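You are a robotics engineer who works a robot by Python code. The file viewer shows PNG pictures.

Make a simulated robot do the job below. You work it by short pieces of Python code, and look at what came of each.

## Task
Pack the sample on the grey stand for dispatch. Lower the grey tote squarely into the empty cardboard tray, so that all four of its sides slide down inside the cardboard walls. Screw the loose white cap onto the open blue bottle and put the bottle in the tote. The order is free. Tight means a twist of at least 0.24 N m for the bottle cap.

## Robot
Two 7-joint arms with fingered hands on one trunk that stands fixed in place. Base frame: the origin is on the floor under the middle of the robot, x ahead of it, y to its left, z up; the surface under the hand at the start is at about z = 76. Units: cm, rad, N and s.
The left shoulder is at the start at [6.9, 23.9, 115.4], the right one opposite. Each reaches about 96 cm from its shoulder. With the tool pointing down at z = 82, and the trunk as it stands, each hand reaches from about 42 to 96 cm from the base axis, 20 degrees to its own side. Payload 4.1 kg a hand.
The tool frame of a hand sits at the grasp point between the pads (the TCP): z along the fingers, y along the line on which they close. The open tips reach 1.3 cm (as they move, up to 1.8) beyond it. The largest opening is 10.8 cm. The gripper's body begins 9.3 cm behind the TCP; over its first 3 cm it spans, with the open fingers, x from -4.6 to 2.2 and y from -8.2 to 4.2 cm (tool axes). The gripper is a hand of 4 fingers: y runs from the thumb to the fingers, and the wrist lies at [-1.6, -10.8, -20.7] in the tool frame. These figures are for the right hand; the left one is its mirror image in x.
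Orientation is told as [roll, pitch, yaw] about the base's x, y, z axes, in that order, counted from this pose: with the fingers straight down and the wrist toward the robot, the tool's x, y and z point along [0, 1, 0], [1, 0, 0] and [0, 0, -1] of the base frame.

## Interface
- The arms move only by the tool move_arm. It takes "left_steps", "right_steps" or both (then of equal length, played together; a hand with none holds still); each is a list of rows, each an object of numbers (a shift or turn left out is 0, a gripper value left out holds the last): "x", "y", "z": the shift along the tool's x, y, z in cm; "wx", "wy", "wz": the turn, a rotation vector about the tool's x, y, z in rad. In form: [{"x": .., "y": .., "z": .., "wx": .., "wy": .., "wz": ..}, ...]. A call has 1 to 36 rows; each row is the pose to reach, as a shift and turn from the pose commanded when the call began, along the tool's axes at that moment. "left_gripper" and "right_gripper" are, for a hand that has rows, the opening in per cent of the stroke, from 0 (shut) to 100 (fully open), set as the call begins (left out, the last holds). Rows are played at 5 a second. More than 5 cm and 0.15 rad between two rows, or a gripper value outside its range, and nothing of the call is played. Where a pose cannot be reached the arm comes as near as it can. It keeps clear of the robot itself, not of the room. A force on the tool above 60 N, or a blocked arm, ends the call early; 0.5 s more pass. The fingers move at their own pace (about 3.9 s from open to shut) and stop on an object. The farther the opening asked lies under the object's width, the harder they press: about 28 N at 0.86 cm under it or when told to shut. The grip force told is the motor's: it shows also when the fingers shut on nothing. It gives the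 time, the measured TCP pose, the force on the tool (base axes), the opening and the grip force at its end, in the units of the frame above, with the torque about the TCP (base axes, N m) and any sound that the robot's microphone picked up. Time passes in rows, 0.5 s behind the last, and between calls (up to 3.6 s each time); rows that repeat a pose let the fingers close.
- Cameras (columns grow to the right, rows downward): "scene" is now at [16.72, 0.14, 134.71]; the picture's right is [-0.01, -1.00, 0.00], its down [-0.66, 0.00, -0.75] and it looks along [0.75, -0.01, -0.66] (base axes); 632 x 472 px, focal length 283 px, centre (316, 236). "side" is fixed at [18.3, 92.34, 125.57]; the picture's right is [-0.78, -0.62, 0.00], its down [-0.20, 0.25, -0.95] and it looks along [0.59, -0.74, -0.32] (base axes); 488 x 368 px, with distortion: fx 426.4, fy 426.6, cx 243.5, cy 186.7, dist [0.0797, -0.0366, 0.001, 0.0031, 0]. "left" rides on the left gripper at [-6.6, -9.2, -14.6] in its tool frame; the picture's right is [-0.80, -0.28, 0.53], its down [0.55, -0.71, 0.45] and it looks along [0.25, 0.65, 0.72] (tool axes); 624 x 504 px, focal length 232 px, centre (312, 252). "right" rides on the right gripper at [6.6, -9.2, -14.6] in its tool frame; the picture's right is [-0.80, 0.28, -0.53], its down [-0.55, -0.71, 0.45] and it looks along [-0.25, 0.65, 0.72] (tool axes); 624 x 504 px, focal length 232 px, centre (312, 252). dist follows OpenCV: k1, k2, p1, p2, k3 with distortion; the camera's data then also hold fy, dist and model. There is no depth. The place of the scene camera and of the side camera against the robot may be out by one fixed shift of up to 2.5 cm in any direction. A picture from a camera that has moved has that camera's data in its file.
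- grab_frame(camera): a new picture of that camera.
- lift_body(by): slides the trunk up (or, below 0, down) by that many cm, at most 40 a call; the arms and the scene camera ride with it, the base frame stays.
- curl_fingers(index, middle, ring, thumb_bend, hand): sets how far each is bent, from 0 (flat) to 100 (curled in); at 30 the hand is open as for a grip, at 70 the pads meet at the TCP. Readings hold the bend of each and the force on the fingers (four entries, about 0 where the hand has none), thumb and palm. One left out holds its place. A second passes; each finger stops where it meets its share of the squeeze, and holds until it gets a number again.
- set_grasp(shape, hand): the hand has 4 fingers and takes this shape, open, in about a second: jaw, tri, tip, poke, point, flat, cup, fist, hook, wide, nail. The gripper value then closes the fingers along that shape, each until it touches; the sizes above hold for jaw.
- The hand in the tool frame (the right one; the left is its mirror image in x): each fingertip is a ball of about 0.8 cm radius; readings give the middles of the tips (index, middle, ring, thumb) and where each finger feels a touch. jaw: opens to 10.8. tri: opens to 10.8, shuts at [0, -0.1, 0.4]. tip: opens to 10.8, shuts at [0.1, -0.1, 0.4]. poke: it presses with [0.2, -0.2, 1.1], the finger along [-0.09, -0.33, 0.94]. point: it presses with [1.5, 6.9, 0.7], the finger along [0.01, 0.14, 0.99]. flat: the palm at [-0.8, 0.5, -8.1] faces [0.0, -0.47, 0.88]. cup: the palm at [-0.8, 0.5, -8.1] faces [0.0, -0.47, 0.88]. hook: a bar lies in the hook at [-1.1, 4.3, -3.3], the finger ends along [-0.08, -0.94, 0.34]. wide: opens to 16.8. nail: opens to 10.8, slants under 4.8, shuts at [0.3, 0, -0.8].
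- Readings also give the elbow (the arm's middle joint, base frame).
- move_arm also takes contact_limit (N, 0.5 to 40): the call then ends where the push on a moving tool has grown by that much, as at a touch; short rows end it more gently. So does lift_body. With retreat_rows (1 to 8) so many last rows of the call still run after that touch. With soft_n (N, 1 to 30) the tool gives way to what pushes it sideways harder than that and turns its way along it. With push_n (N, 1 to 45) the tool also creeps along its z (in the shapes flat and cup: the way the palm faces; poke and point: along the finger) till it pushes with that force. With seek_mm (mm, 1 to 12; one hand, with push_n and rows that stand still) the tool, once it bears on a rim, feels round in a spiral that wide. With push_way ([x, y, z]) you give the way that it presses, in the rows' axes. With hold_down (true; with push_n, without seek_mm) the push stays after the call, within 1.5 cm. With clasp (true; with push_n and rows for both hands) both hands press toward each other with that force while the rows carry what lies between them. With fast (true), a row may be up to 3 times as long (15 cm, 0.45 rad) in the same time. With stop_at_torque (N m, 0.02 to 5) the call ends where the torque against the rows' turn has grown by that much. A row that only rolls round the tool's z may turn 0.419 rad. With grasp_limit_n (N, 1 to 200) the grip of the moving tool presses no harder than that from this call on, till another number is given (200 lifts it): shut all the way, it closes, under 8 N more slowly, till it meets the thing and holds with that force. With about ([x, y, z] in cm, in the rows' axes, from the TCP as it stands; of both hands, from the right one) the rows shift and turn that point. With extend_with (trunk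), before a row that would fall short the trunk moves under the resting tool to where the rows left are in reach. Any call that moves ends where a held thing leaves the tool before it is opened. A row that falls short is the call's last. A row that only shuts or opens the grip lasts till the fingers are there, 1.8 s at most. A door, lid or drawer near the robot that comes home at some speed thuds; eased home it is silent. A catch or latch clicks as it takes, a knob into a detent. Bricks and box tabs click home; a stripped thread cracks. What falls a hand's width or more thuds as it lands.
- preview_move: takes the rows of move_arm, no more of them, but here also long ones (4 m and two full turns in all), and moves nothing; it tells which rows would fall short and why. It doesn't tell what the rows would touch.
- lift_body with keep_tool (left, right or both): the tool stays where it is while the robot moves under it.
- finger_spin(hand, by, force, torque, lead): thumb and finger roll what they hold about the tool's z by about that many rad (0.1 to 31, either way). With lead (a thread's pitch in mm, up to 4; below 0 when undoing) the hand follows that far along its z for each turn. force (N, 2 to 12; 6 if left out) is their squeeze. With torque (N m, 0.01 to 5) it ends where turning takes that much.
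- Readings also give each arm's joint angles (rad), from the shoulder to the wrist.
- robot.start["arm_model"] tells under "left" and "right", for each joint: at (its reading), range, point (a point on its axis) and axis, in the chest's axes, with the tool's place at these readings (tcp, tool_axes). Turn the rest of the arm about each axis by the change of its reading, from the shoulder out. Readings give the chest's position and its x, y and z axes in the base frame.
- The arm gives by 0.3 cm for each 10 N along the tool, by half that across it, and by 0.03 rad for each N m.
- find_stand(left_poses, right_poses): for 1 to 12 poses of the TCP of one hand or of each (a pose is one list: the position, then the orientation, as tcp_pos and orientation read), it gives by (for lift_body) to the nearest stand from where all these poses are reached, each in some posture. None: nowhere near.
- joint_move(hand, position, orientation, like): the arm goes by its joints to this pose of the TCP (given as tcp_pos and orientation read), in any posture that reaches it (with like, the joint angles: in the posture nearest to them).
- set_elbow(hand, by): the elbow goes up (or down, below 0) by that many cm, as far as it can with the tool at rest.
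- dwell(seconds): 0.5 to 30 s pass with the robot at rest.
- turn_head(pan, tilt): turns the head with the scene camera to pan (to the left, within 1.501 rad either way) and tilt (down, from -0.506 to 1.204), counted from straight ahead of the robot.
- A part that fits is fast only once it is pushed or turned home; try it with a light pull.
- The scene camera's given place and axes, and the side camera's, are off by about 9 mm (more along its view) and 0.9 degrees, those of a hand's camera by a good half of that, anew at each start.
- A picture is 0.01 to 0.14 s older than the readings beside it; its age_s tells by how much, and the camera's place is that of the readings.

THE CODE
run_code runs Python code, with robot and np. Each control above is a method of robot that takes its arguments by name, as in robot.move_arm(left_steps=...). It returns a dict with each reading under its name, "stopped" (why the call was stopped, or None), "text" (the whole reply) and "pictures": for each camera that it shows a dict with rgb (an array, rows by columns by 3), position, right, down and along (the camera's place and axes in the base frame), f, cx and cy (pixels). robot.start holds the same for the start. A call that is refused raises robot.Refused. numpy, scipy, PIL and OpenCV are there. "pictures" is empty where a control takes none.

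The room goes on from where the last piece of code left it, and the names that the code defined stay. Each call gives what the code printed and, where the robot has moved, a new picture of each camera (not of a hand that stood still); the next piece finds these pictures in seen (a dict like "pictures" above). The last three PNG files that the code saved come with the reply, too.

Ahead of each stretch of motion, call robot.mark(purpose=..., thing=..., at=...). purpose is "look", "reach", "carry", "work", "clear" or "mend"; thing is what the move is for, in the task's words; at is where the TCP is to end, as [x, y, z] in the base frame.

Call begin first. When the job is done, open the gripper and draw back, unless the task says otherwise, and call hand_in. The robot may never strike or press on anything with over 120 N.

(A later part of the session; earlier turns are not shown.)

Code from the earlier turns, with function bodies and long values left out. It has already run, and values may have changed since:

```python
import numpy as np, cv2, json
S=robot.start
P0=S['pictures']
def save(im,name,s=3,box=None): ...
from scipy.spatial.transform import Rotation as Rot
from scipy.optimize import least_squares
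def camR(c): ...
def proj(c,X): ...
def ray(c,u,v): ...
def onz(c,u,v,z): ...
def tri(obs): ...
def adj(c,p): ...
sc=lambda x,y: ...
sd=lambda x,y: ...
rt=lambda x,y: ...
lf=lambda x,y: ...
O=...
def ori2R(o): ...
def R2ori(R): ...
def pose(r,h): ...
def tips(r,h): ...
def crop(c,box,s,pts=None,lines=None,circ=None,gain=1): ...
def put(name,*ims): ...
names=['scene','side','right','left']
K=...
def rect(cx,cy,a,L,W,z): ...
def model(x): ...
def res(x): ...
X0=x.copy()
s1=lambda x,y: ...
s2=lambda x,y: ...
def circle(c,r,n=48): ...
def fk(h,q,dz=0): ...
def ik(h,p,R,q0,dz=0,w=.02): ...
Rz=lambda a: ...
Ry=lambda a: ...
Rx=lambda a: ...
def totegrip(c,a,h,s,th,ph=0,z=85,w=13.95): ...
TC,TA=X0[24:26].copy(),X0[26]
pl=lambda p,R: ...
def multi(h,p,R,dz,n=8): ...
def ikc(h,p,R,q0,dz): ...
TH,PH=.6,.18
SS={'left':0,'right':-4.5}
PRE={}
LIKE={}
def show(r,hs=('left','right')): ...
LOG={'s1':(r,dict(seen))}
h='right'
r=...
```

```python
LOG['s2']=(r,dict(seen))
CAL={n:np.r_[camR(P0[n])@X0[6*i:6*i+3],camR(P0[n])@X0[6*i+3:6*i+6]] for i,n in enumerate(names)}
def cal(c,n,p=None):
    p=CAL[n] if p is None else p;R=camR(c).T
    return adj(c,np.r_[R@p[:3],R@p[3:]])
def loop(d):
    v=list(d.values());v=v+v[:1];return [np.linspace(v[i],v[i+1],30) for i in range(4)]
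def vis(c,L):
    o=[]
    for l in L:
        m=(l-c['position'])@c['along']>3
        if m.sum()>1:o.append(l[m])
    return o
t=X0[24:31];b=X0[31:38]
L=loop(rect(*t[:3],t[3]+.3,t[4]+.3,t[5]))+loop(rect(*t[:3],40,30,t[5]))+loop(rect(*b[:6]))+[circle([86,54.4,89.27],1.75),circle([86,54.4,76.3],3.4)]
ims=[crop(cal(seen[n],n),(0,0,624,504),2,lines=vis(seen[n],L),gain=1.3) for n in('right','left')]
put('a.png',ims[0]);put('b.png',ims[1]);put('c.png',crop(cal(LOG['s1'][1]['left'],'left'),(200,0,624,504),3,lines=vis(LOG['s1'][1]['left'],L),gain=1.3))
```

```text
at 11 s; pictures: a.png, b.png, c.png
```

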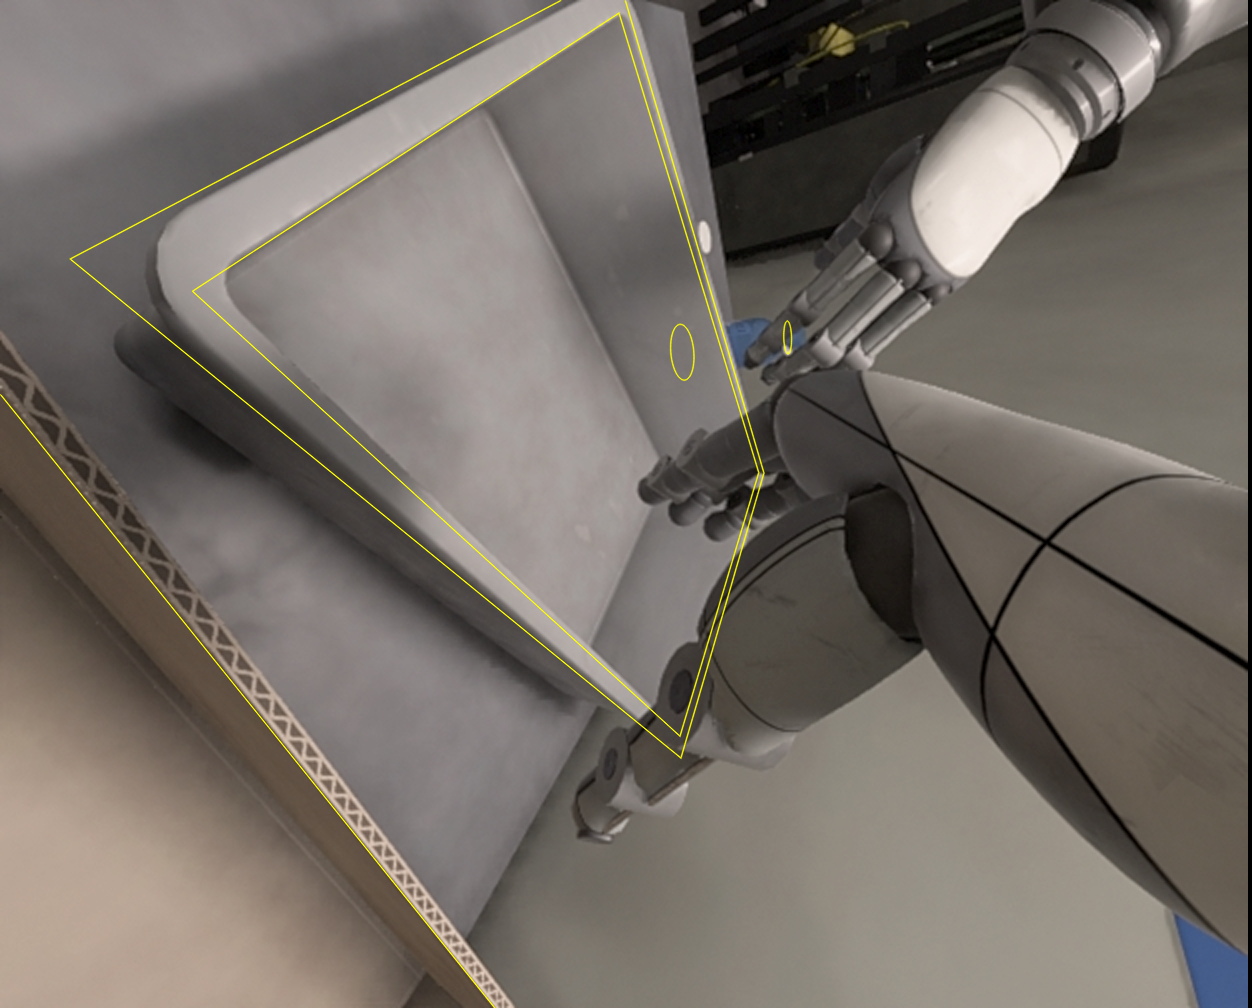

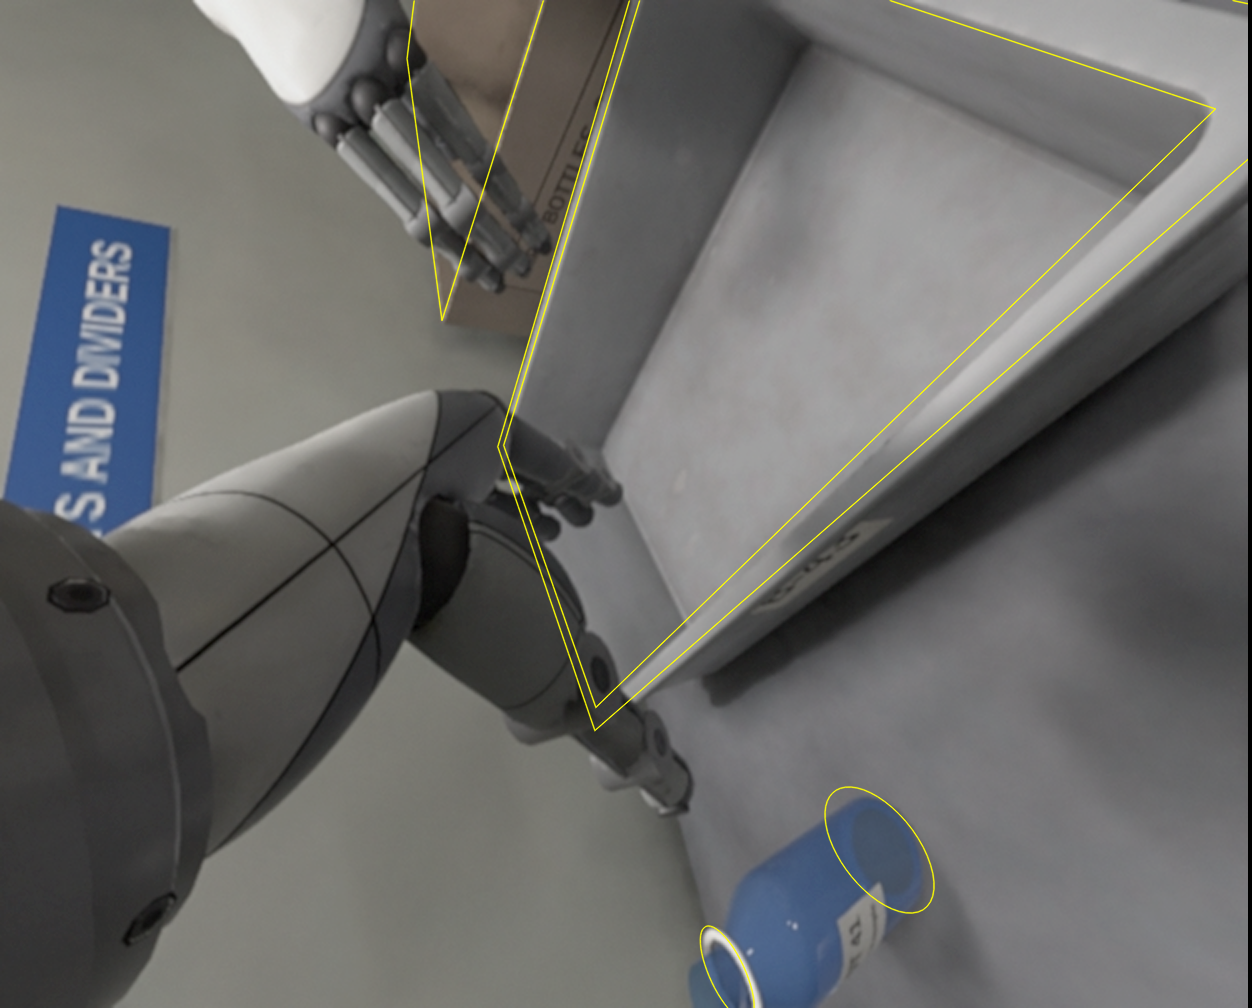

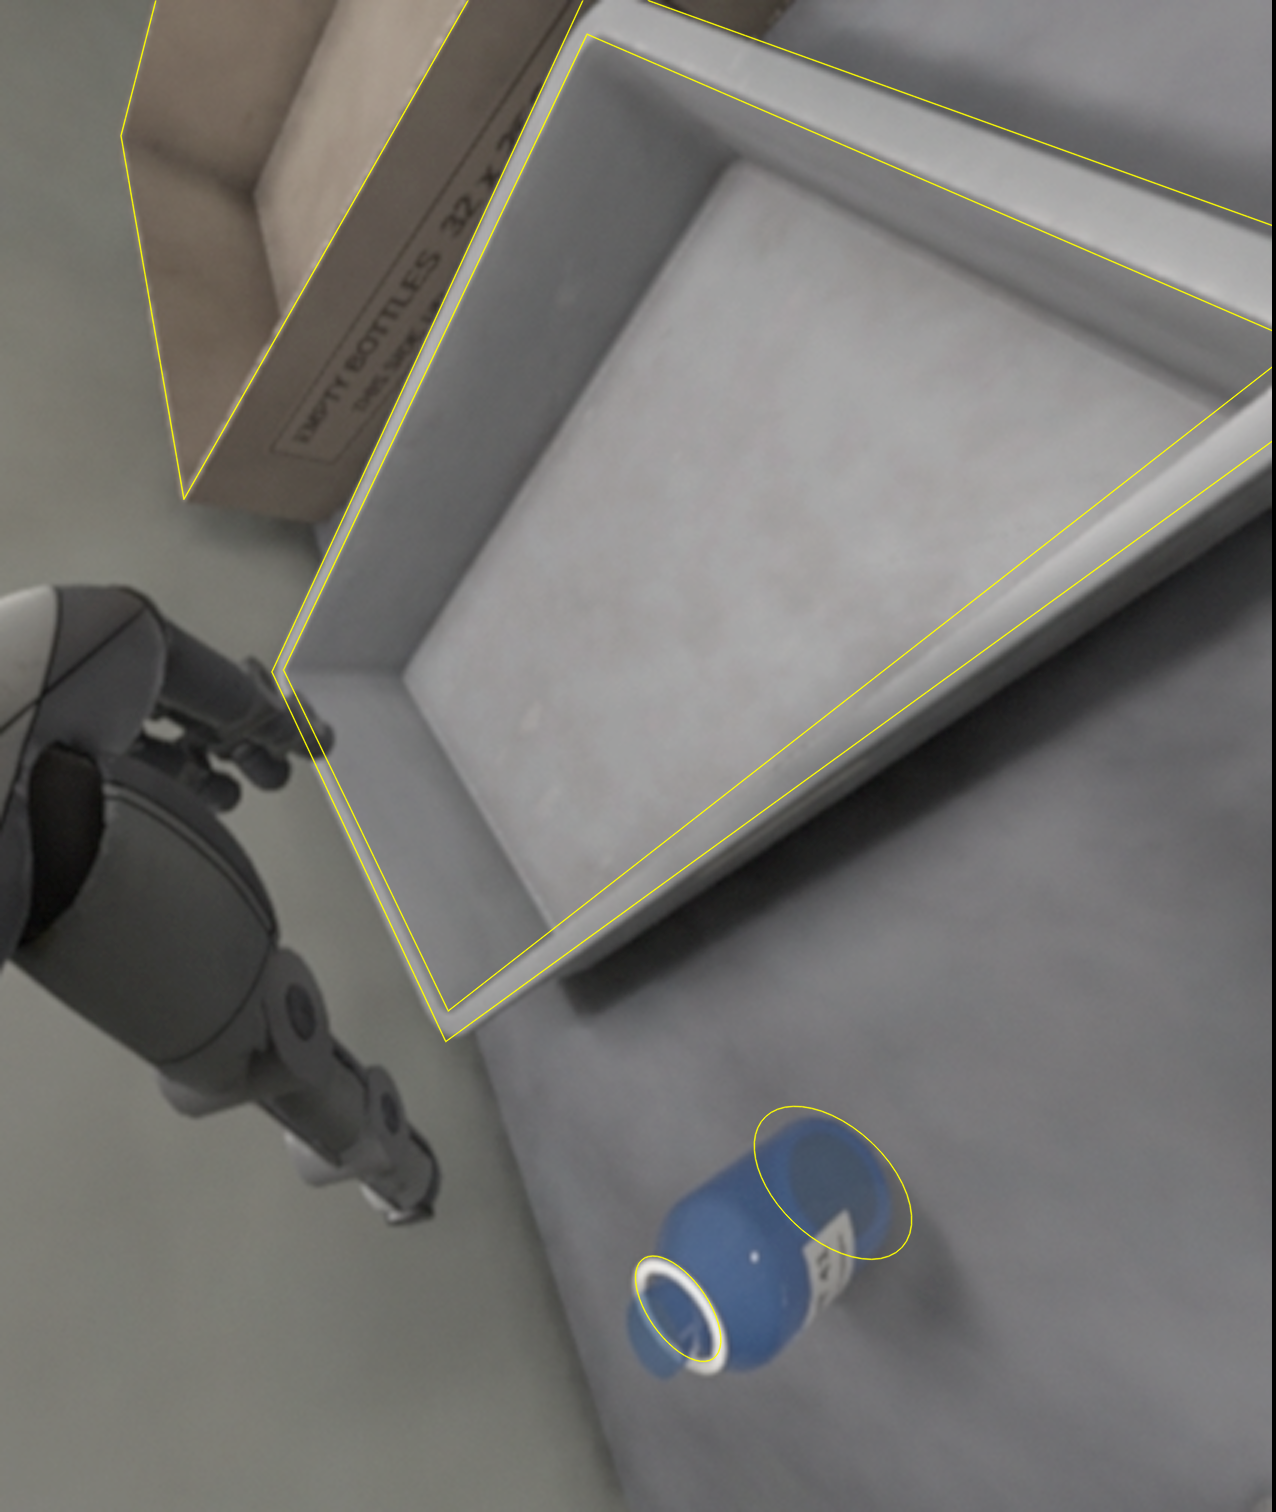

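```python
V={n:(n,P0[n]) for n in names}
V.update(l1=('left',LOG['s1'][1]['left']),l2=('left',LOG['s2'][1]['left']),r2=('right',LOG['s2'][1]['right']),c2=('scene',LOG['s2'][1]['scene']))
l1=lambda x,y:('l1',200+x/3,y/3);l2=lambda x,y:('l2',x/2,y/2);r2=lambda x,y:('r2',x/2,y/2)
O2={k:list(v) for k,v in O.items()}
def add(k,*o): O2.setdefault(k,[]).extend(o)
add('fNR',l1(738,160),l2(808,45));add('fFR',l1(404,680),l2(603,455));add('iFR',l1(288,670));add('iFL',l1(455,1008))
add('TFL',l1(184,499),l2(443,322));add('TFR',l1(121,136));add('signR_t',l2(58,206),('l1',98,116));add('signR_b',l2(170,227),('l1',143,125))
add('TNL',('c2',296,237));add('TNR',('c2',545,259.5));add('BNL',('c2',299,287))
add('ring',('side',55+282/8,230+199/8),('scene',65+524/9,180+162/9),l1(681,1316))
add('bot',('side',55+338/8,230+683/8),('scene',65+692/9,180+477/9),('right',14/3,60+283/3),l1(835,1184),l2(880,850))
add('cap',('side',55+193/8,230+1072/8),('scene',65+176/9,180+675/9),r2(705,237),('c2',63.6,229))
tl2,tr2=tips(LOG['s2'][0],'left'),tips(LOG['s2'][0],'right')
K2=K+[('r2',tl2[0],755/2,357/2,1.5),('l2',tr2[0],540/2,243/2,1.5),('l2',tr2[1],520/2,268/2,1.5),('l2',tr2[2],492/2,281/2,1.5)]
LN=[('jNR','jFR',[r2(260,345),r2(430,505),r2(590,650)]),('jNR','jNL',[r2(300,218),r2(480,105),r2(600,27),l2(1000,30),l2(1190,92)]),('jNL','jFL',[l2(1150,195),l2(900,428),l2(690,628),l1(1220,410),l1(900,665),l1(560,935)]),
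 ('fNL','fFL',[r2(490,120),r2(650,440)]),('fFL','fFR',[r2(595,640),r2(650,520)]),('TNL','TFL',[r2(0,332),r2(513,1005)])]
vn=list(V);free=['ring','bot','cap']
def model2(x):
    _,pts=model(x);t=x[24:31]
    for k,v in rect(*t[:3],t[3]+.35,t[4]+.35,t[5]).items(): pts['j'+k]=v
    for i,k in enumerate(free): pts[k]=x[51+3*i:54+3*i]
    C={}
    for i,v in enumerate(vn):
        n,c=V[v];j=names.index(n);C[v]=cal(c,n,x[6*j:6*j+6]+x[60+6*i:66+6*i])
    return C,pts
def res2(x):
    C,pts=model2(x);r=[]
    for k,o in O2.items():
        for c,u,v in o: r+=list((proj(C[c],pts[k])[0]-[u,v])/.6)
    for c,X,u,v,s in K2: r+=list((proj(C[c],X)[0]-[u,v])/s)
    for a,b,o in LN:
        for c,u,v in o:
            n=np.cross(pts[a]-C[c]['position'],pts[b]-C[c]['position']);n/=np.linalg.norm(n);r.append(n@ray(C[c],u,v)*232/1.)
    for i,n in enumerate(names):
        r+=list(x[6*i:6*i+3]/(1.3 if i<2 else .4))+list(x[6*i+3:6*i+6]/(.012 if i<2 else .007))
    r+=list((x[60:].reshape(-1,6)/[.07,.07,.07,.002,.002,.002]).ravel())
    r+=list((pts['ring']-pts['bot'])[:2]/.05)+[(pts['bot'][2]-x[37]-.1)/.15]
    return np.array(r)
x0=np.r_[np.concatenate([CAL[n] for n in names]),X0[24:],86,54.4,89.3,86,54.4,76.3,75,65,78,np.zeros(6*len(vn))]
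sol=least_squares(res2,x0,loss='soft_l1',x_scale='jac',max_nfev=40);X1=sol.x
print(X1[:24].reshape(4,6));print(X1[24:31],X1[31:38],X1[50],X1[51:60]);print(res2(X1).round(1))
```

```text
[[ 0.077 -1.355  1.588 -0.007 -0.006  0.003]
 [-1.511 -1.075 -1.107 -0.004  0.008  0.008]
 [-0.337 -0.253  0.709 -0.001  0.     0.01 ]
 [-0.297 -0.335 -0.626  0.001  0.002  0.006]]
[81.514 24.172  0.254 37.067 27.251 87.738 76.446] [ 78.361 -20.645  -0.146  50.26   41.521  90.827  76.348] -0.4821140806162135 [85.969 54.592 89.311 85.957 54.593 76.16  75.073 65.14  77.579]
[ 0.2  0.1  0.5  0.4 -1.7 -1.1  0.5 -0.2  0.7  0.9  0.7  0.3 -0.8 -0.5  0.  -0.1 -0.1  0.4  0.9  0.4  0.6  0.  -0.7 -0.4  0.6 -0.1 -0.6 -0.4  0.3 -1.7 -0.6
 -0.2  0.5 -0.  -1.1 -0.3 -1.   1.9  0.4  0.4 -0.4 -0.5  2.  -1.2 -0.2 -0.1  0.3  0.8 -2.3 -1.1 -1.5  1.5 -1.6  0.2  0.2  0.5 -0.1 -0.9 -2.6  0.  -0.3  1.7
  0.3 -0.2  1.2 -0.1  0.2  0.7  0.5  0.6  0.1  2.1 -0.4  2.4  1.8  3.3  0.5  0.7 -2.2 -0.1 -0.2  0.2 -0.3  0.  -0.5  0.8  0.7 -0.1  0.5 -3.2 -0.5 -4.8 -1.4
 -0.9 -0.7 -0.1  0.5  0.2  0.2 -0.1  0.7 -0.7  0.3  0.4 -1.7  0.2  0.  -0.2 -0.2 -0.3  0.1 -0.1 -0.   0.2 -0.1 -0.6  0.4  0.2  0.8  0.3  0.2 -0.3 -1.1  0.4
 -2.2 -0.7 -1.7 -0.2 -0.3 -0.8 -1.1 -0.1  0.7 -0.5  0.8 -0.7 -0.1 -0.2  2.3 -0.3 -0.4  0.   0.7  1.3  0.4  0.8  0.6 -0.3  0.6  0.1 -0.3 -0.5  0.7  0.3  0.4
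 -0.1  0.6  0.2  0.6 -1.6  0.7  0.2  0.2 -0.2  0.1  0.3 -0.1 -0.9  0.5  0.4 -0.1 -0.7 -0.9  0.3 -0.8 -0.4  0.3  0.3  0.6  0.4 -0.1 -0.5 -0.8  0.  -0.6 -0.1
  0.5 -0.6 -0.  -1.8  0.5 -0.6  0.4  1.3  0.3 -1.3 -0.   0.2 -0.8 -0.8 -0.6  0.1 -0.6  1.5  0.6 -0.8 -1.  -0.4 -1.3 -2.6 -1.7 -0.7  0.1 -1.   1.2 -0.6 -0.5
  0.3 -1.2 -0.8 -0.9 -0.3  0.7  0.6 -0.8 -0.6  1.8 -0.1  0.1  1.5 -0.7 -0.8 -1.6  0.2  0.2  0.8 -0.1  0.1  0.6 -0.3 -0.2 -0.3 -0.  -0.  -0.  -0.1  0.1  0.1
  0.5 -0.2  0.3 -0.1  0.8  0.2  0.5  0.6 -0.2 -0.6  0.3  0.  -0.   0.   0.2  0.2  0.1  0.2 -0.6 -0.8 -0.1  0.3 -0.3 -0.  -0.7  0.1 -0.1  0.1 -0.8  0.1  0.1
 -0.1 -0.5  0.2  0.1  0.3  0.2 -0.  -1.9]
at 11 s; pictures: none, as the robot has not moved
```

```python
CAL={n:X1[6*i:6*i+6].copy() for i,n in enumerate(names)}
TC,TA=X1[24:26].copy(),X1[26];BC,BA=X1[31:33].copy(),X1[33]
CMD={h:(PRE[h][0]-[0,0,10],PRE[h][1]) for h in PRE}
def rows(h,poses,base=None):
    p0,Rb=base or CMD[h];out=[]
    for p,R in poses:
        d=Rb.T@(p-p0);w=Rot.from_matrix(Rb.T@R).as_rotvec()
        out.append(dict(zip(('x','y','z','wx','wy','wz'),[float(v) for v in np.r_[d,w]])))
    return out
def lerp(A,B,t):
    w=Rot.from_matrix(A[1].T@B[1]).as_rotvec();return A[0]+(B[0]-A[0])*t,A[1]@Rot.from_rotvec(w*t).as_matrix()
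ease=lambda t:t*t*(3-2*t)
def seg(A,B,n): return [lerp(A,B,ease((i+1)/n)) for i in range(n)]
def go(left=None,right=None,**kw):
    global r
    a={}
    for h,P in(('left',left),('right',right)):
        if P is not None:a[h+'_steps']=rows(h,P)
    r=robot.move_arm(**a,**kw)
    for h,P in(('left',left),('right',right)):
        if P is not None: CMD[h]=P[-1] if (r['stopped'] is None and 'push_n' not in kw and 'soft_n' not in kw) else pose(r,h)
    show(r,[h for h,P in(('left',left),('right',right)) if P is not None]);return r
def prev(left=None,right=None):
    a={h+'_steps':rows(h,P) for h,P in(('left',left),('right',right)) if P is not None}
    print(robot.preview_move(**a)['text'])
G=lambda h,c,a,z:totegrip(c,a,h,SS[h],TH,PH,z,14.05)
ZG=85.2
path=[(TC,TA,ZG),(TC+[-1,.5],TA,95),(TC+[-2,-2],TA,103),((TC+BC)/2+[-1,0],(TA+BA)/2,104),(BC,BA,103),(BC,BA,95),(BC,BA,85.6)]
prev(left=[G('left',*a) for a in path],right=[G('right',*a) for a in path])
```

```text
every row is in reach
left fingertips at the last pose, as now bent (base frame): [[79.6, -12.6, 83.9], [81.2, -12.9, 84.9], [82.4, -13.2, 86.3], [81.4, -0.8, 86.7]]
right fingertips at the last pose, as now bent (base frame): [[72.8, -28.0, 83.9], [74.4, -28.2, 84.9], [75.7, -28.3, 86.3], [71.1, -39.9, 86.7]]
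at 11 s; pictures: scene, side
```

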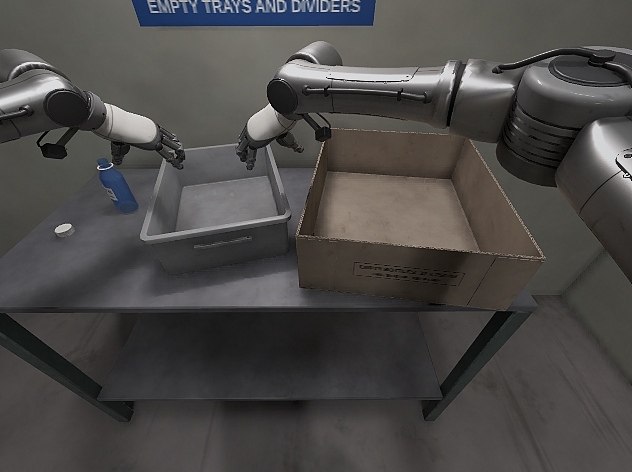

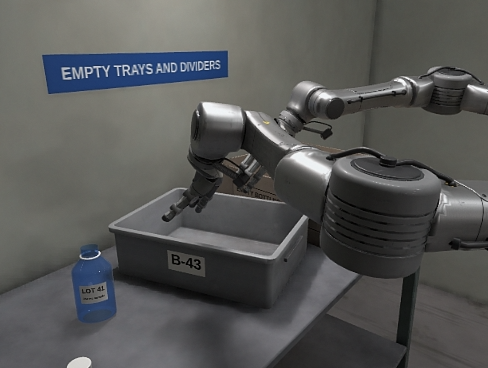

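```python
robot.mark(purpose='reach',thing='grey tote',at=[float(v) for v in G('left',TC,TA,ZG)[0]])
r=go(left=seg(CMD['left'],G('left',TC,TA,ZG),10),right=seg(CMD['right'],G('right',TC,TA,ZG),10),left_gripper=42,right_gripper=42,contact_limit=8)
if r['stopped'] is None:
    r=go(left=[CMD['left']]*2,right=[CMD['right']]*2,left_gripper=0,right_gripper=0)
```

```text
t 15.4 stopped: None chest z 105.42
left [78.13, 37.68, 85.36] [0.607, 0.153, -1.214] F [-0.4, -0.1, -0.3] T [0.0, 0.02, 0.04] w 4.51 g 0.1 ff [0.1, 0.0, 0.0, 0.1, 0.1, 0.1] 
   q [1.148, 1.218, -1.129, 1.63, 1.388, -0.773, -0.738] tips [[-0.86, 2.95, 0.38], [0.99, 2.96, 0.45], [2.76, 3.05, 0.04], [0.35, -3.06, 0.27]]
right [80.75, 9.47, 85.41] [-0.611, 0.153, 1.72] F [0.1, 0.0, -0.6] T [-0.01, 0.03, 0.02] w 4.38 g 0.1 ff [0.1, 0.0, 0.1, 0.0, 0.0, 0.0] 
   q [1.609, 0.44, -1.508, 1.241, 1.581, -0.646, -0.799] tips [[0.93, 2.98, 0.42], [-1.05, 3.0, 0.39], [-2.71, 3.11, 0.15], [-0.3, -3.12, 0.32]]
  * left joints allow a turn about the tool's z of [2.793, -4.363]
  * right joints allow a turn about the tool's z of [0.175, -0.698]
t 18.9 stopped: None chest z 105.46
left [78.08, 37.89, 85.25] [0.605, 0.129, -1.233] F [0.1, -1.1, -0.2] T [-0.65, -0.17, -0.53] w 0.7 g 27.7 ff [19.5, 8.1, 5.8, 0.0, 32.0, 0.0] 
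   q [1.138, 1.225, -1.117, 1.625, 1.431, -0.756, -0.784] tips [[-0.91, 0.81, 0.55], [1.06, 0.81, 0.3], [2.78, 0.68, -0.03], [-0.05, -0.99, 0.05]]
right [80.65, 9.62, 85.22] [-0.607, 0.131, 1.738] F [-0.1, 2.1, 0.1] T [0.7, 0.01, 0.48] w 0.84 g 27.5 ff [19.4, 7.8, 5.9, 0.0, 32.3, 0.1] 
   q [1.599, 0.445, -1.485, 1.239, 1.609, -0.644, -0.841] tips [[0.92, 1.03, 0.4], [-0.88, 0.95, 0.34], [-2.86, 0.9, -0.03], [0.07, -0.71, 0.06]]
  * left_mean force [0.37, -0.09, 0.06]
  * left_touch [[-0.88, 0.32, 0.48], [1.07, 0.27, 0.44], [2.76, 0.2, 0.12], [-0.03, -1.4, -1.64]]
  * right_mean force [-0.44, -0.14, -0.03]
  * right_touch [[1.01, 0.64, 0.42], [-0.9, 0.52, 0.35], [-2.74, 0.35, 0.13], [0.05, -1.17, -2.01]]
  * left joints allow a turn about the tool's z of [2.793, -4.363]
  * right joints allow a turn about the tool's z of [0.175, -0.698]
at 19 s; pictures: scene, right, left, side
```

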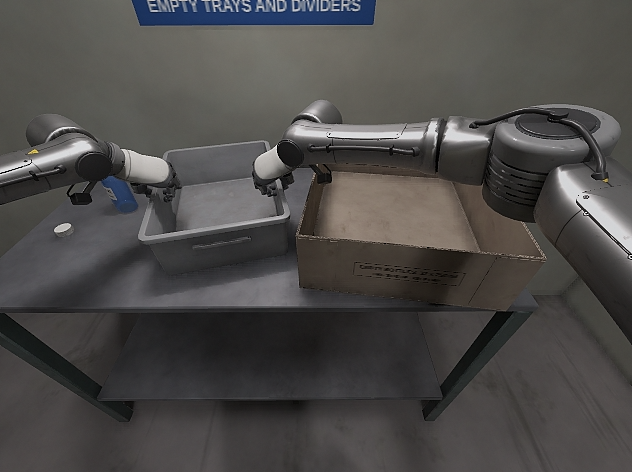

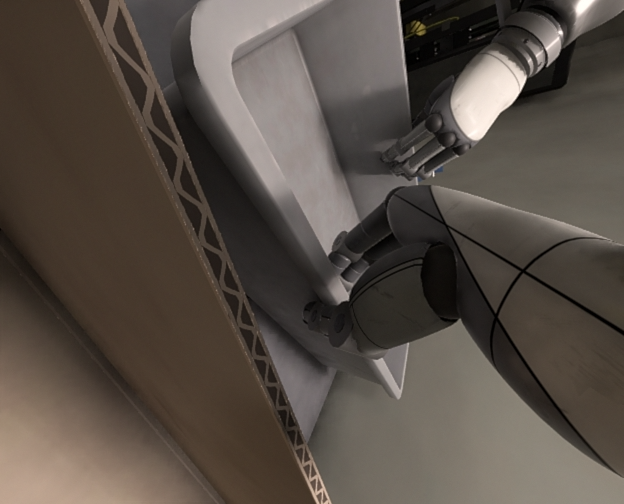

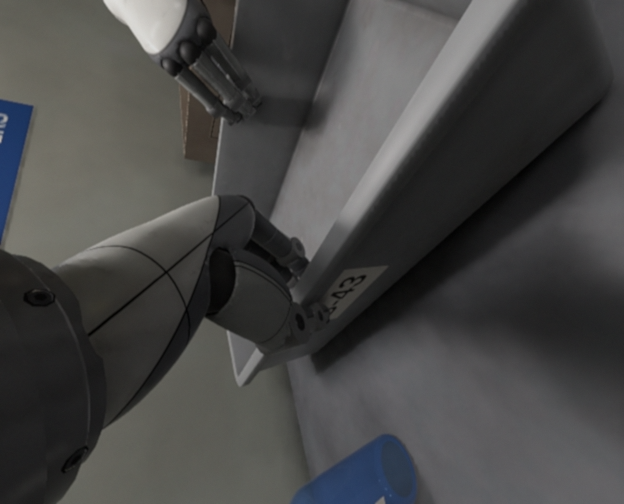

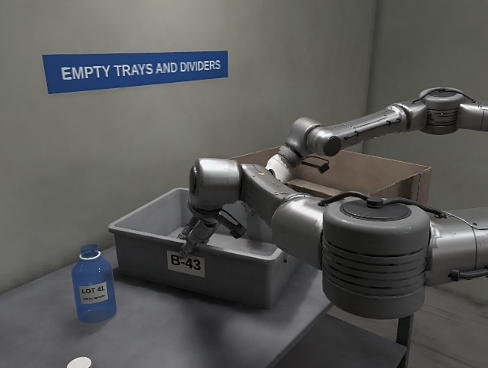

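```python
LOG['s3']=(r,dict(seen))
robot.mark(purpose='carry',thing='grey tote',at=[float(v) for v in G('left',BC,BA,85.6)[0]])
zs=[ZG+5*ease((i+1)/6) for i in range(6)]
r=go(left=[G('left',TC,TA,z) for z in zs],right=[G('right',TC,TA,z) for z in zs])
def totelines(c,a,z): return loop(rect(*c,a,37.4,27.6,z))+loop(rect(*c,a,39.8,30,z))
def snap(*ns): return {n:robot.grab_frame(camera=n)['pictures'][n] for n in ns}
F=snap('scene','side');L=totelines(TC,TA,92.74)
put('a.png',crop(cal(F['scene'],'scene'),(100,100,330,290),4,lines=L),crop(cal(F['side'],'side'),(90,130,320,320),4,lines=L))
```

```text
t 20.6 stopped: None chest z 105.44
left [78.04, 37.69, 90.09] [0.602, 0.135, -1.23] F [-0.2, -1.7, -5.1] T [-0.64, -0.04, -0.59] w 0.76 g 28.1 ff [19.0, 8.0, 6.1, 0.1, 31.2, 0.0] 
   q [1.222, 1.253, -1.11, 1.632, 1.494, -0.831, -0.789] tips [[-0.81, 0.78, 0.43], [1.06, 0.81, 0.3], [2.62, 0.7, 0.09], [-0.05, -0.99, 0.05]]
right [80.74, 9.46, 90.27] [-0.602, 0.134, 1.738] F [-0.4, 2.5, -5.7] T [0.39, 0.21, 0.59] w 1.09 g 27.2 ff [17.7, 10.4, 5.0, 0.0, 28.4, 0.0] 
   q [1.662, 0.469, -1.45, 1.244, 1.67, -0.71, -0.855] tips [[0.25, 1.05, 0.26], [-1.04, 1.16, 0.34], [-2.66, 0.95, 0.01], [0.19, -0.7, 0.12]]
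  * left_touch [[-0.8, 0.3, 0.52], [1.09, 0.39, 0.36], [2.67, 0.21, 0.12], [0.0, -1.44, -1.65]]
  * right_touch [[0.22, 0.52, 0.39], [-0.98, 0.66, 0.42], [-2.69, 0.5, 0.09], [0.15, -1.15, -2.12]]
  * left joints allow a turn about the tool's z of [2.793, -4.363]
  * right joints allow a turn about the tool's z of [0.175, -0.698]
at 21 s; pictures: scene, right, left, side, a.png
```

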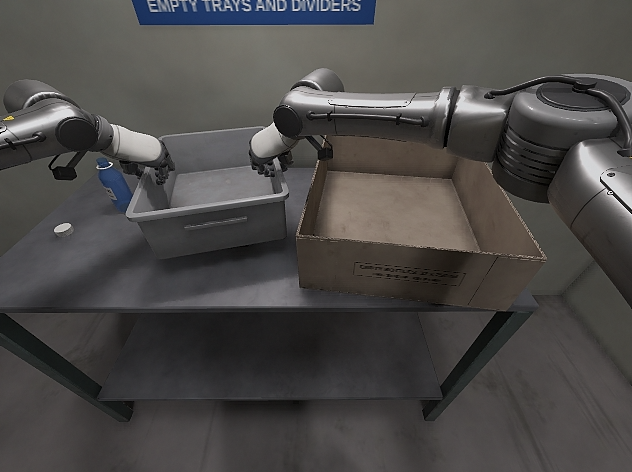

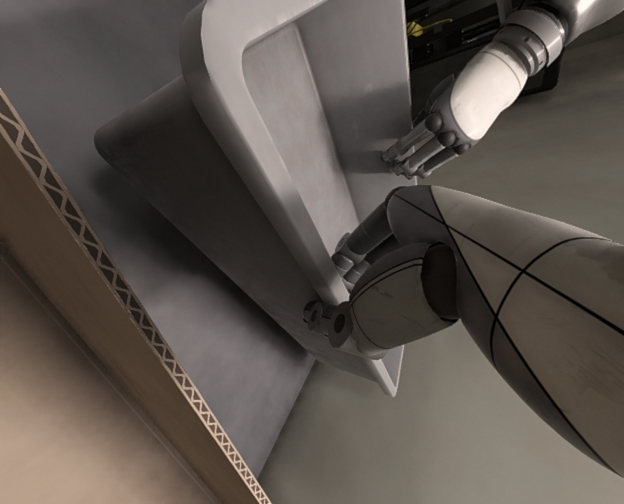

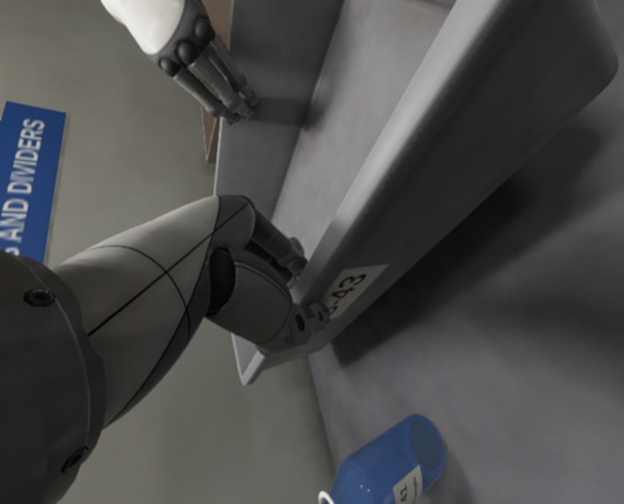

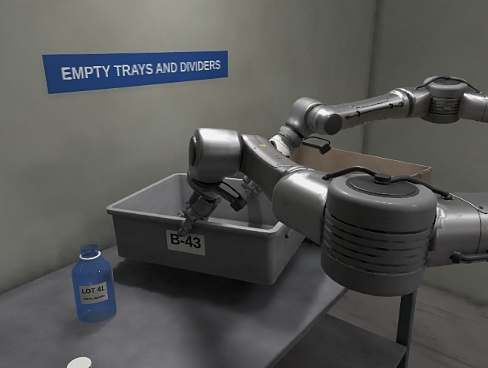

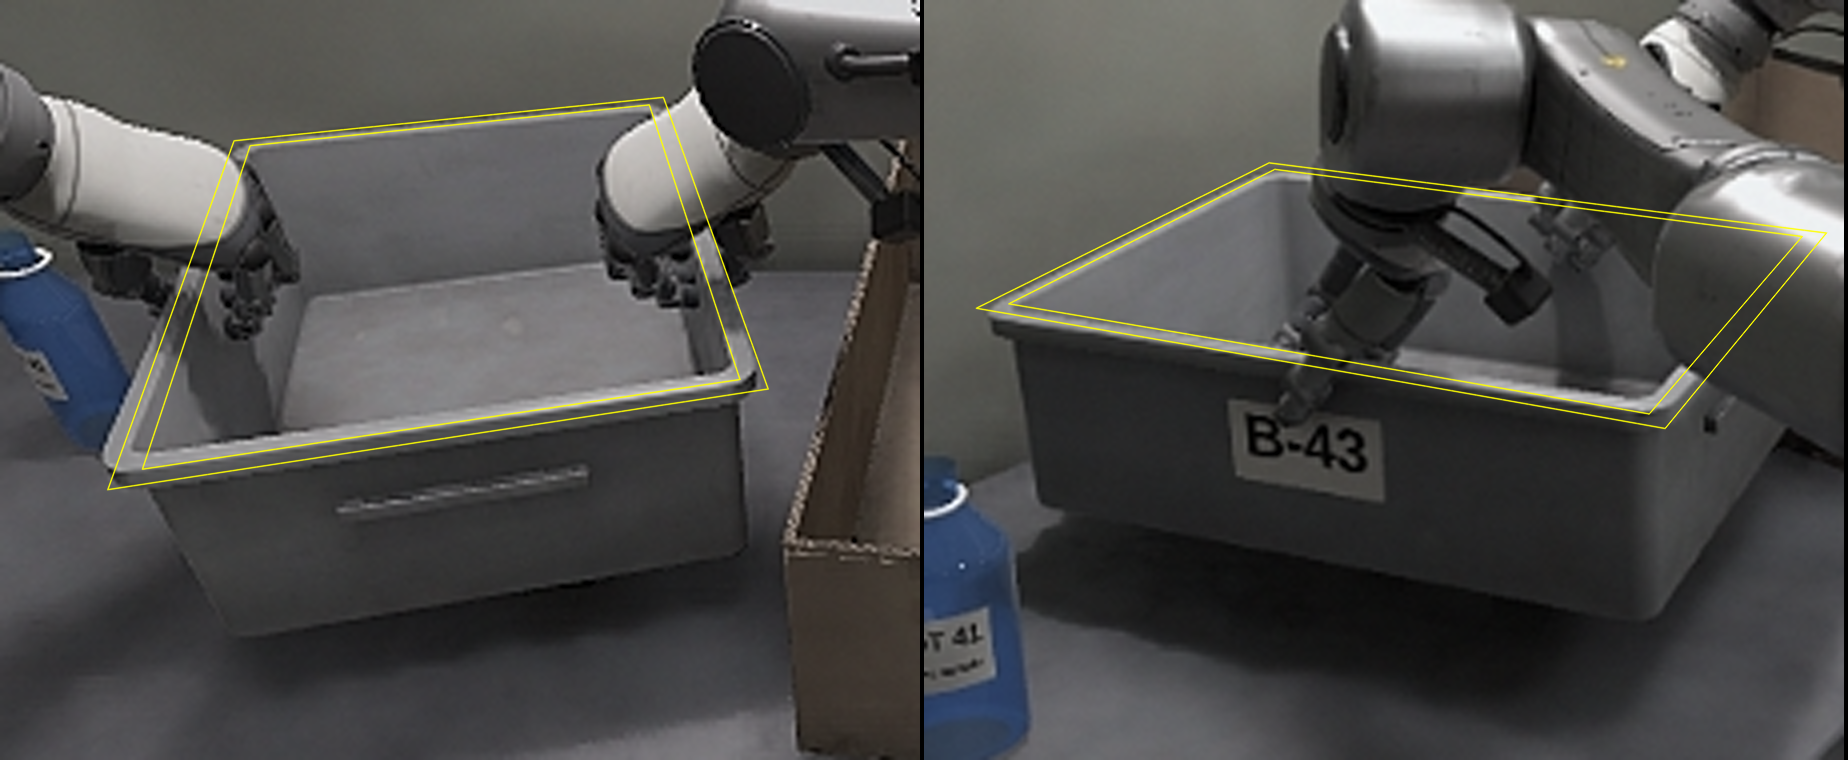

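```python
N=32;path=[]
for i in range(1,N+1):
    up=ease(min(1,i/12));s=ease(np.clip((i-9)/(N-9),0,1));dn=ease(np.clip((i-27)/5,0,1))
    path.append((TC+(BC-TC)*s+np.array([-1.2,0])*up*(1-s),TA+(BA-TA)*s,90.2+14*up-1.7*dn))
r=go(left=[G('left',*a) for a in path],right=[G('right',*a) for a in path])
F=snap('scene','side');L=totelines(BC,BA,102.5+2.54)+loop(rect(*X1[31:37]))
put('a.png',crop(cal(F['scene'],'scene'),(260,50,580,330),4,lines=L));put('b.png',crop(cal(F['side'],'side'),(190,70,460,270),5,lines=L))
```

```text
t 27.4 stopped: None chest z 105.33
left [80.35, -6.99, 102.51] [0.601, 0.139, -1.623] F [-0.5, -4.9, -4.4] T [-0.52, 0.21, -0.52] w 0.76 g 27.7 ff [17.7, 7.3, 5.4, 0.0, 26.5, 0.1] 
   q [1.672, 0.506, -1.129, 1.257, 1.496, -1.044, -0.728] tips [[-0.69, 0.71, 0.36], [0.98, 0.82, 0.33], [2.7, 0.74, -0.17], [-0.15, -1.09, 0.13]]
right [71.86, -33.92, 102.58] [-0.607, 0.15, 1.326] F [0.6, 4.4, -4.1] T [0.46, -0.02, 0.59] w 0.96 g 28.0 ff [14.6, 10.3, 5.8, 0.0, 26.9, 0.1] 
   q [1.689, 1.428, -1.447, 1.822, 1.765, -0.85, -0.789] tips [[0.79, 1.12, 0.39], [-1.04, 1.16, 0.34], [-2.76, 0.97, -0.04], [0.13, -0.77, 0.12]]
  * left_touch [[-0.78, 0.23, 0.49], [1.0, 0.25, 0.41], [2.72, 0.21, -0.06], [-0.06, -1.53, -2.15]]
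  * right_touch [[0.77, 0.57, 0.55], [-1.13, 0.64, 0.37], [-2.81, 0.52, -0.01], [0.09, -1.24, -2.13]]
  * left joints allow a turn about the tool's z of [0.524, -2.967]
  * right joints allow a turn about the tool's z of [3.142, -2.793]
at 27 s; pictures: scene, right, left, side, a.png, b.png
```

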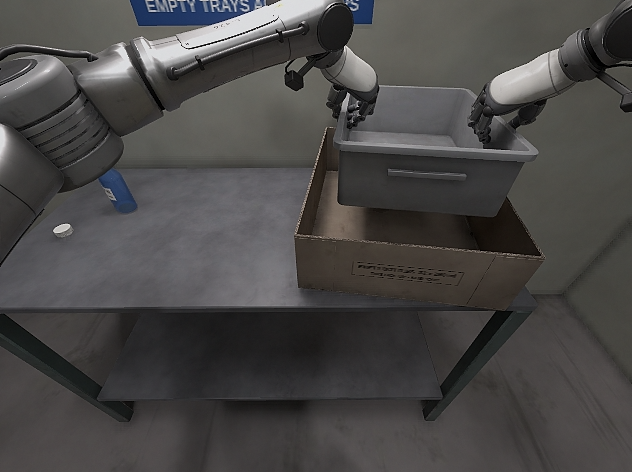

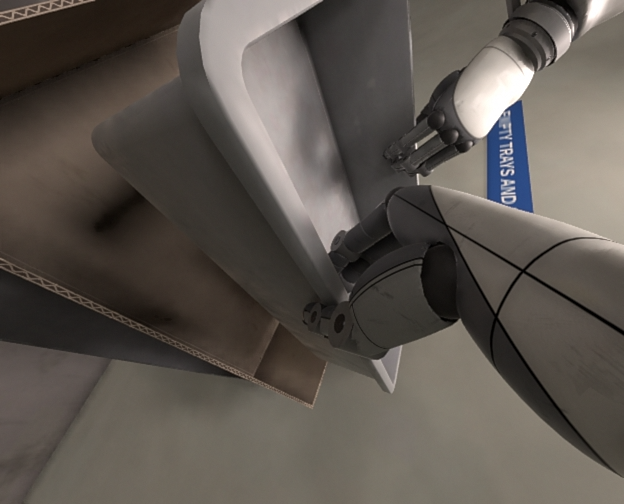

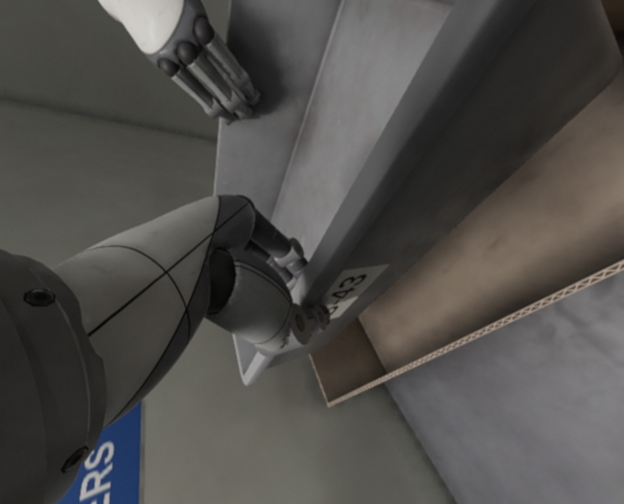

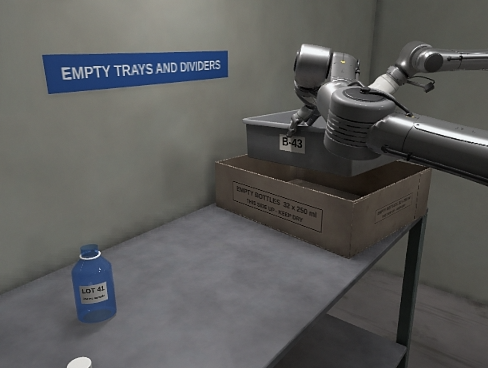

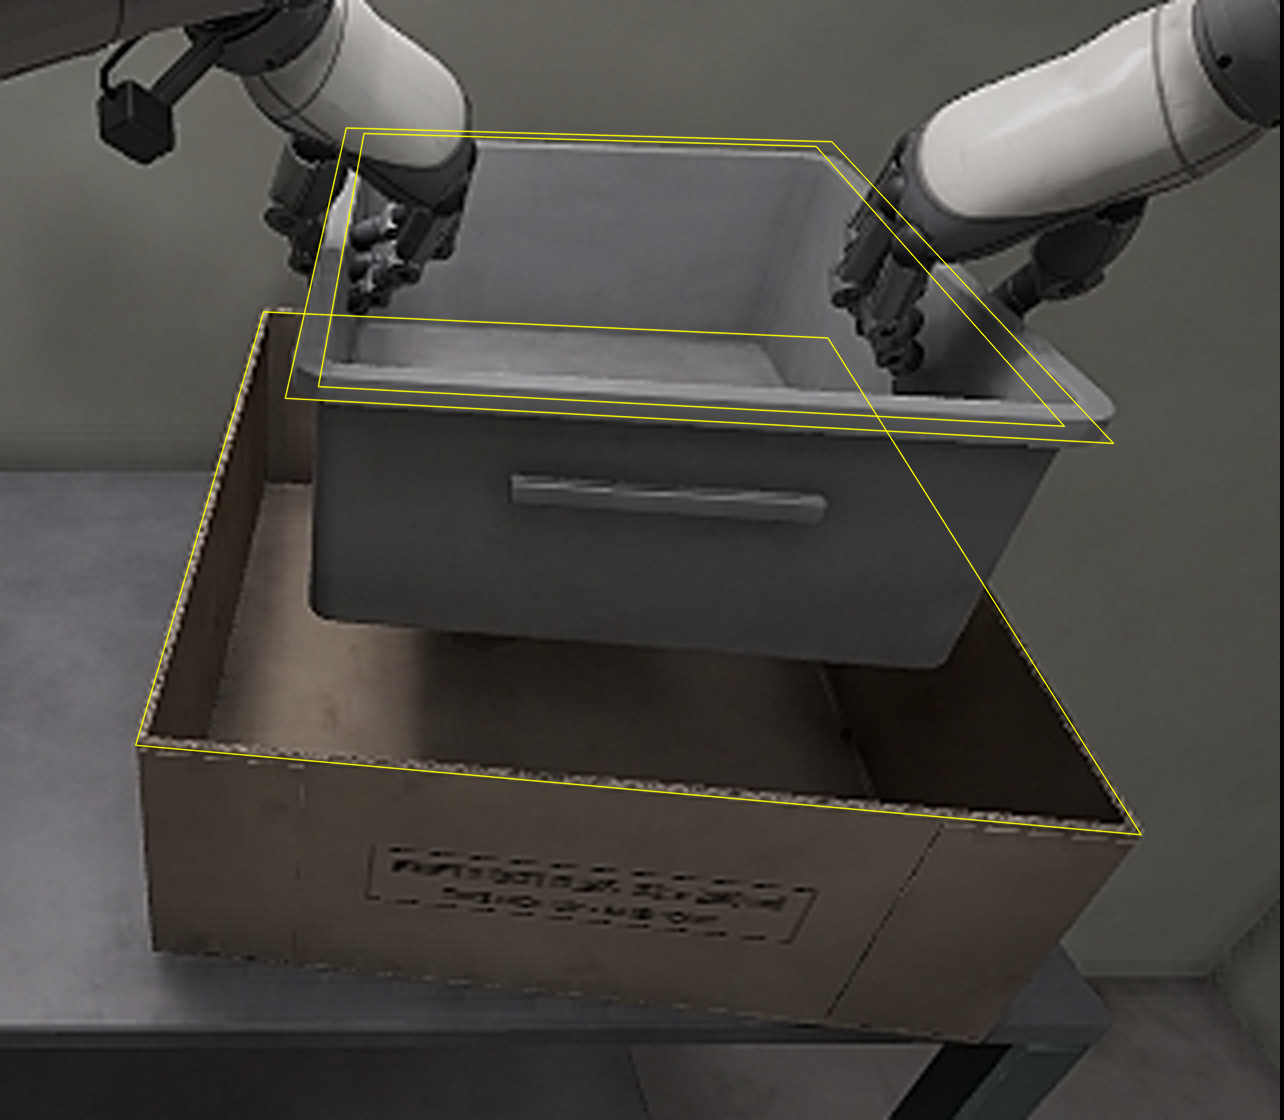

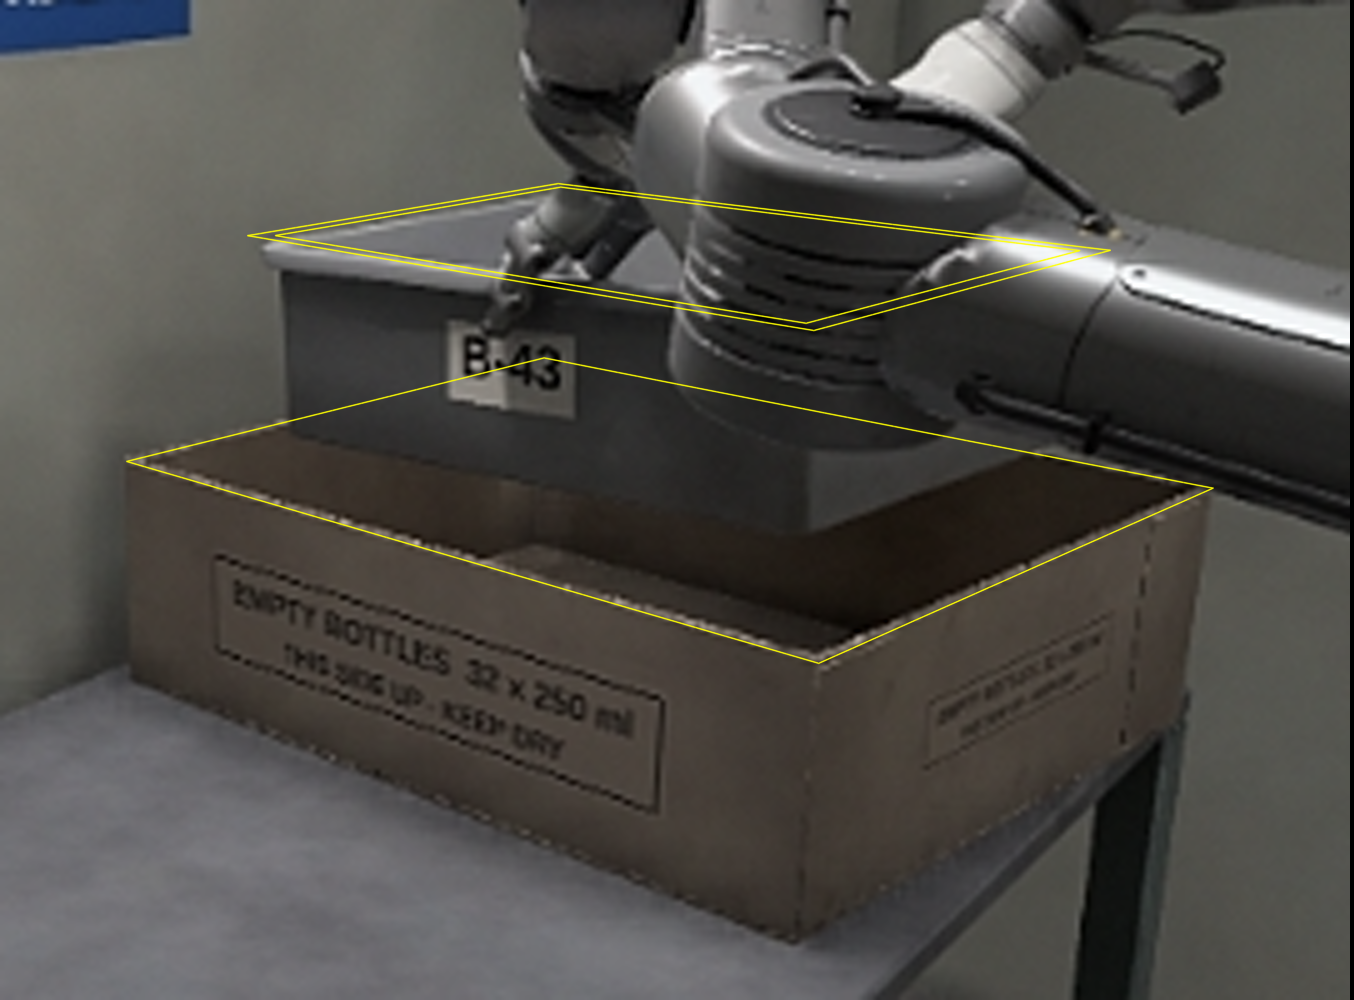

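```python
def G2(h,z,pit):
    p,R=G(h,BC,BA,z);c=np.r_[BC,z];Q=Rz(BA)@Ry(-pit)@Rz(-BA);return c+Q@(p-c),Q@R
r=go(left=seg(CMD['left'],G2('left',88.5,.028),12),right=seg(CMD['right'],G2('right',88.5,.028),12))
if r['stopped'] is None:
    zs=np.linspace(88.5,85.4,9)[1:]
    r=go(left=[G2('left',z,.028) for z in zs],right=[G2('right',z,.028) for z in zs],contact_limit=6)
```

```text
t 31.3 stopped: None chest z 105.37
left [80.26, -6.88, 88.32] [0.635, 0.141, -1.611] F [0.2, -2.5, -4.7] T [-0.58, 0.12, -0.44] w 0.69 g 28.3 ff [18.1, 6.3, 5.8, 0.1, 29.6, 0.0] 
   q [1.473, 0.497, -1.251, 1.375, 1.255, -0.845, -0.607] tips [[-1.22, 0.6, 0.37], [0.95, 0.71, 0.23], [2.76, 0.64, -0.06], [-0.05, -1.15, 0.21]]
right [71.83, -33.69, 88.33] [-0.638, 0.144, 1.316] F [0.2, 1.9, -4.4] T [0.71, -0.03, 0.45] w 0.97 g 28.2 ff [17.0, 9.1, 3.9, 0.0, 29.3, 0.0] 
   q [1.466, 1.401, -1.574, 1.93, 1.381, -0.546, -0.572] tips [[1.09, 1.01, 0.31], [-1.0, 1.02, 0.21], [-2.68, 0.92, -0.07], [0.18, -0.92, 0.12]]
  * left_touch [[-1.2, 0.18, 0.55], [0.95, 0.27, 0.41], [2.83, 0.12, 0.02], [0.05, -1.49, -1.6]]
  * right_touch [[1.09, 0.63, 0.4], [-1.0, 0.5, 0.42], [-2.75, 0.38, 0.03], [0.15, -1.22, -2.08]]
  * left joints allow a turn about the tool's z of [0.873, -2.793]
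  * right joints allow a turn about the tool's z of [4.887, -3.491]
t 33.7 stopped: stopped in row 8 (right hand): the force on the tool changed by as much as was asked; the commanded pose now lies on the row's line, as far along as the tool got chest z 105.54
left [80.42, -6.95, 85.88] [0.659, 0.137, -1.601] F [-0.9, -3.3, -3.9] T [-0.83, -0.22, -0.4] w 0.76 g 28.4 ff [20.0, 10.0, 4.0, 0.1, 33.2, 0.0] 
   q [1.429, 0.485, -1.269, 1.381, 1.171, -0.801, -0.569] tips [[-0.97, 0.71, 0.42], [0.95, 0.71, 0.23], [2.72, 0.73, -0.25], [-0.16, -1.05, 0.15]]
right [71.86, -33.86, 85.84] [-0.652, 0.137, 1.309] F [1.8, 2.7, -2.3] T [0.73, -0.37, 0.26] w 0.95 g 28.1 ff [23.3, 8.8, 2.3, 0.0, 32.1, 0.1] 
   q [1.4, 1.389, -1.574, 1.932, 1.264, -0.497, -0.504] tips [[1.13, 0.93, 0.32], [-1.0, 1.02, 0.21], [-2.65, 0.87, -0.23], [0.11, -0.79, 0.17]]
  * left_touch [[-0.97, 0.19, 0.45], [0.89, 0.28, 0.43], [2.7, 0.16, -0.12], [0.04, -1.45, -1.59]]
  * right_touch [[1.11, 0.47, 0.49], [-1.06, 0.49, 0.42], [-2.74, 0.39, -0.12], [0.08, -1.29, -2.06]]
  * left joints allow a turn about the tool's z of [0.873, -2.618]
  * right joints allow a turn about the tool's z of [4.887, -3.491]
  * stopped in row 8 (right hand) the force on the tool changed by as much as was asked; the commanded pose now lies on the row's line, as far along as the tool got
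at 34 s; pictures: scene, right, left, side
```

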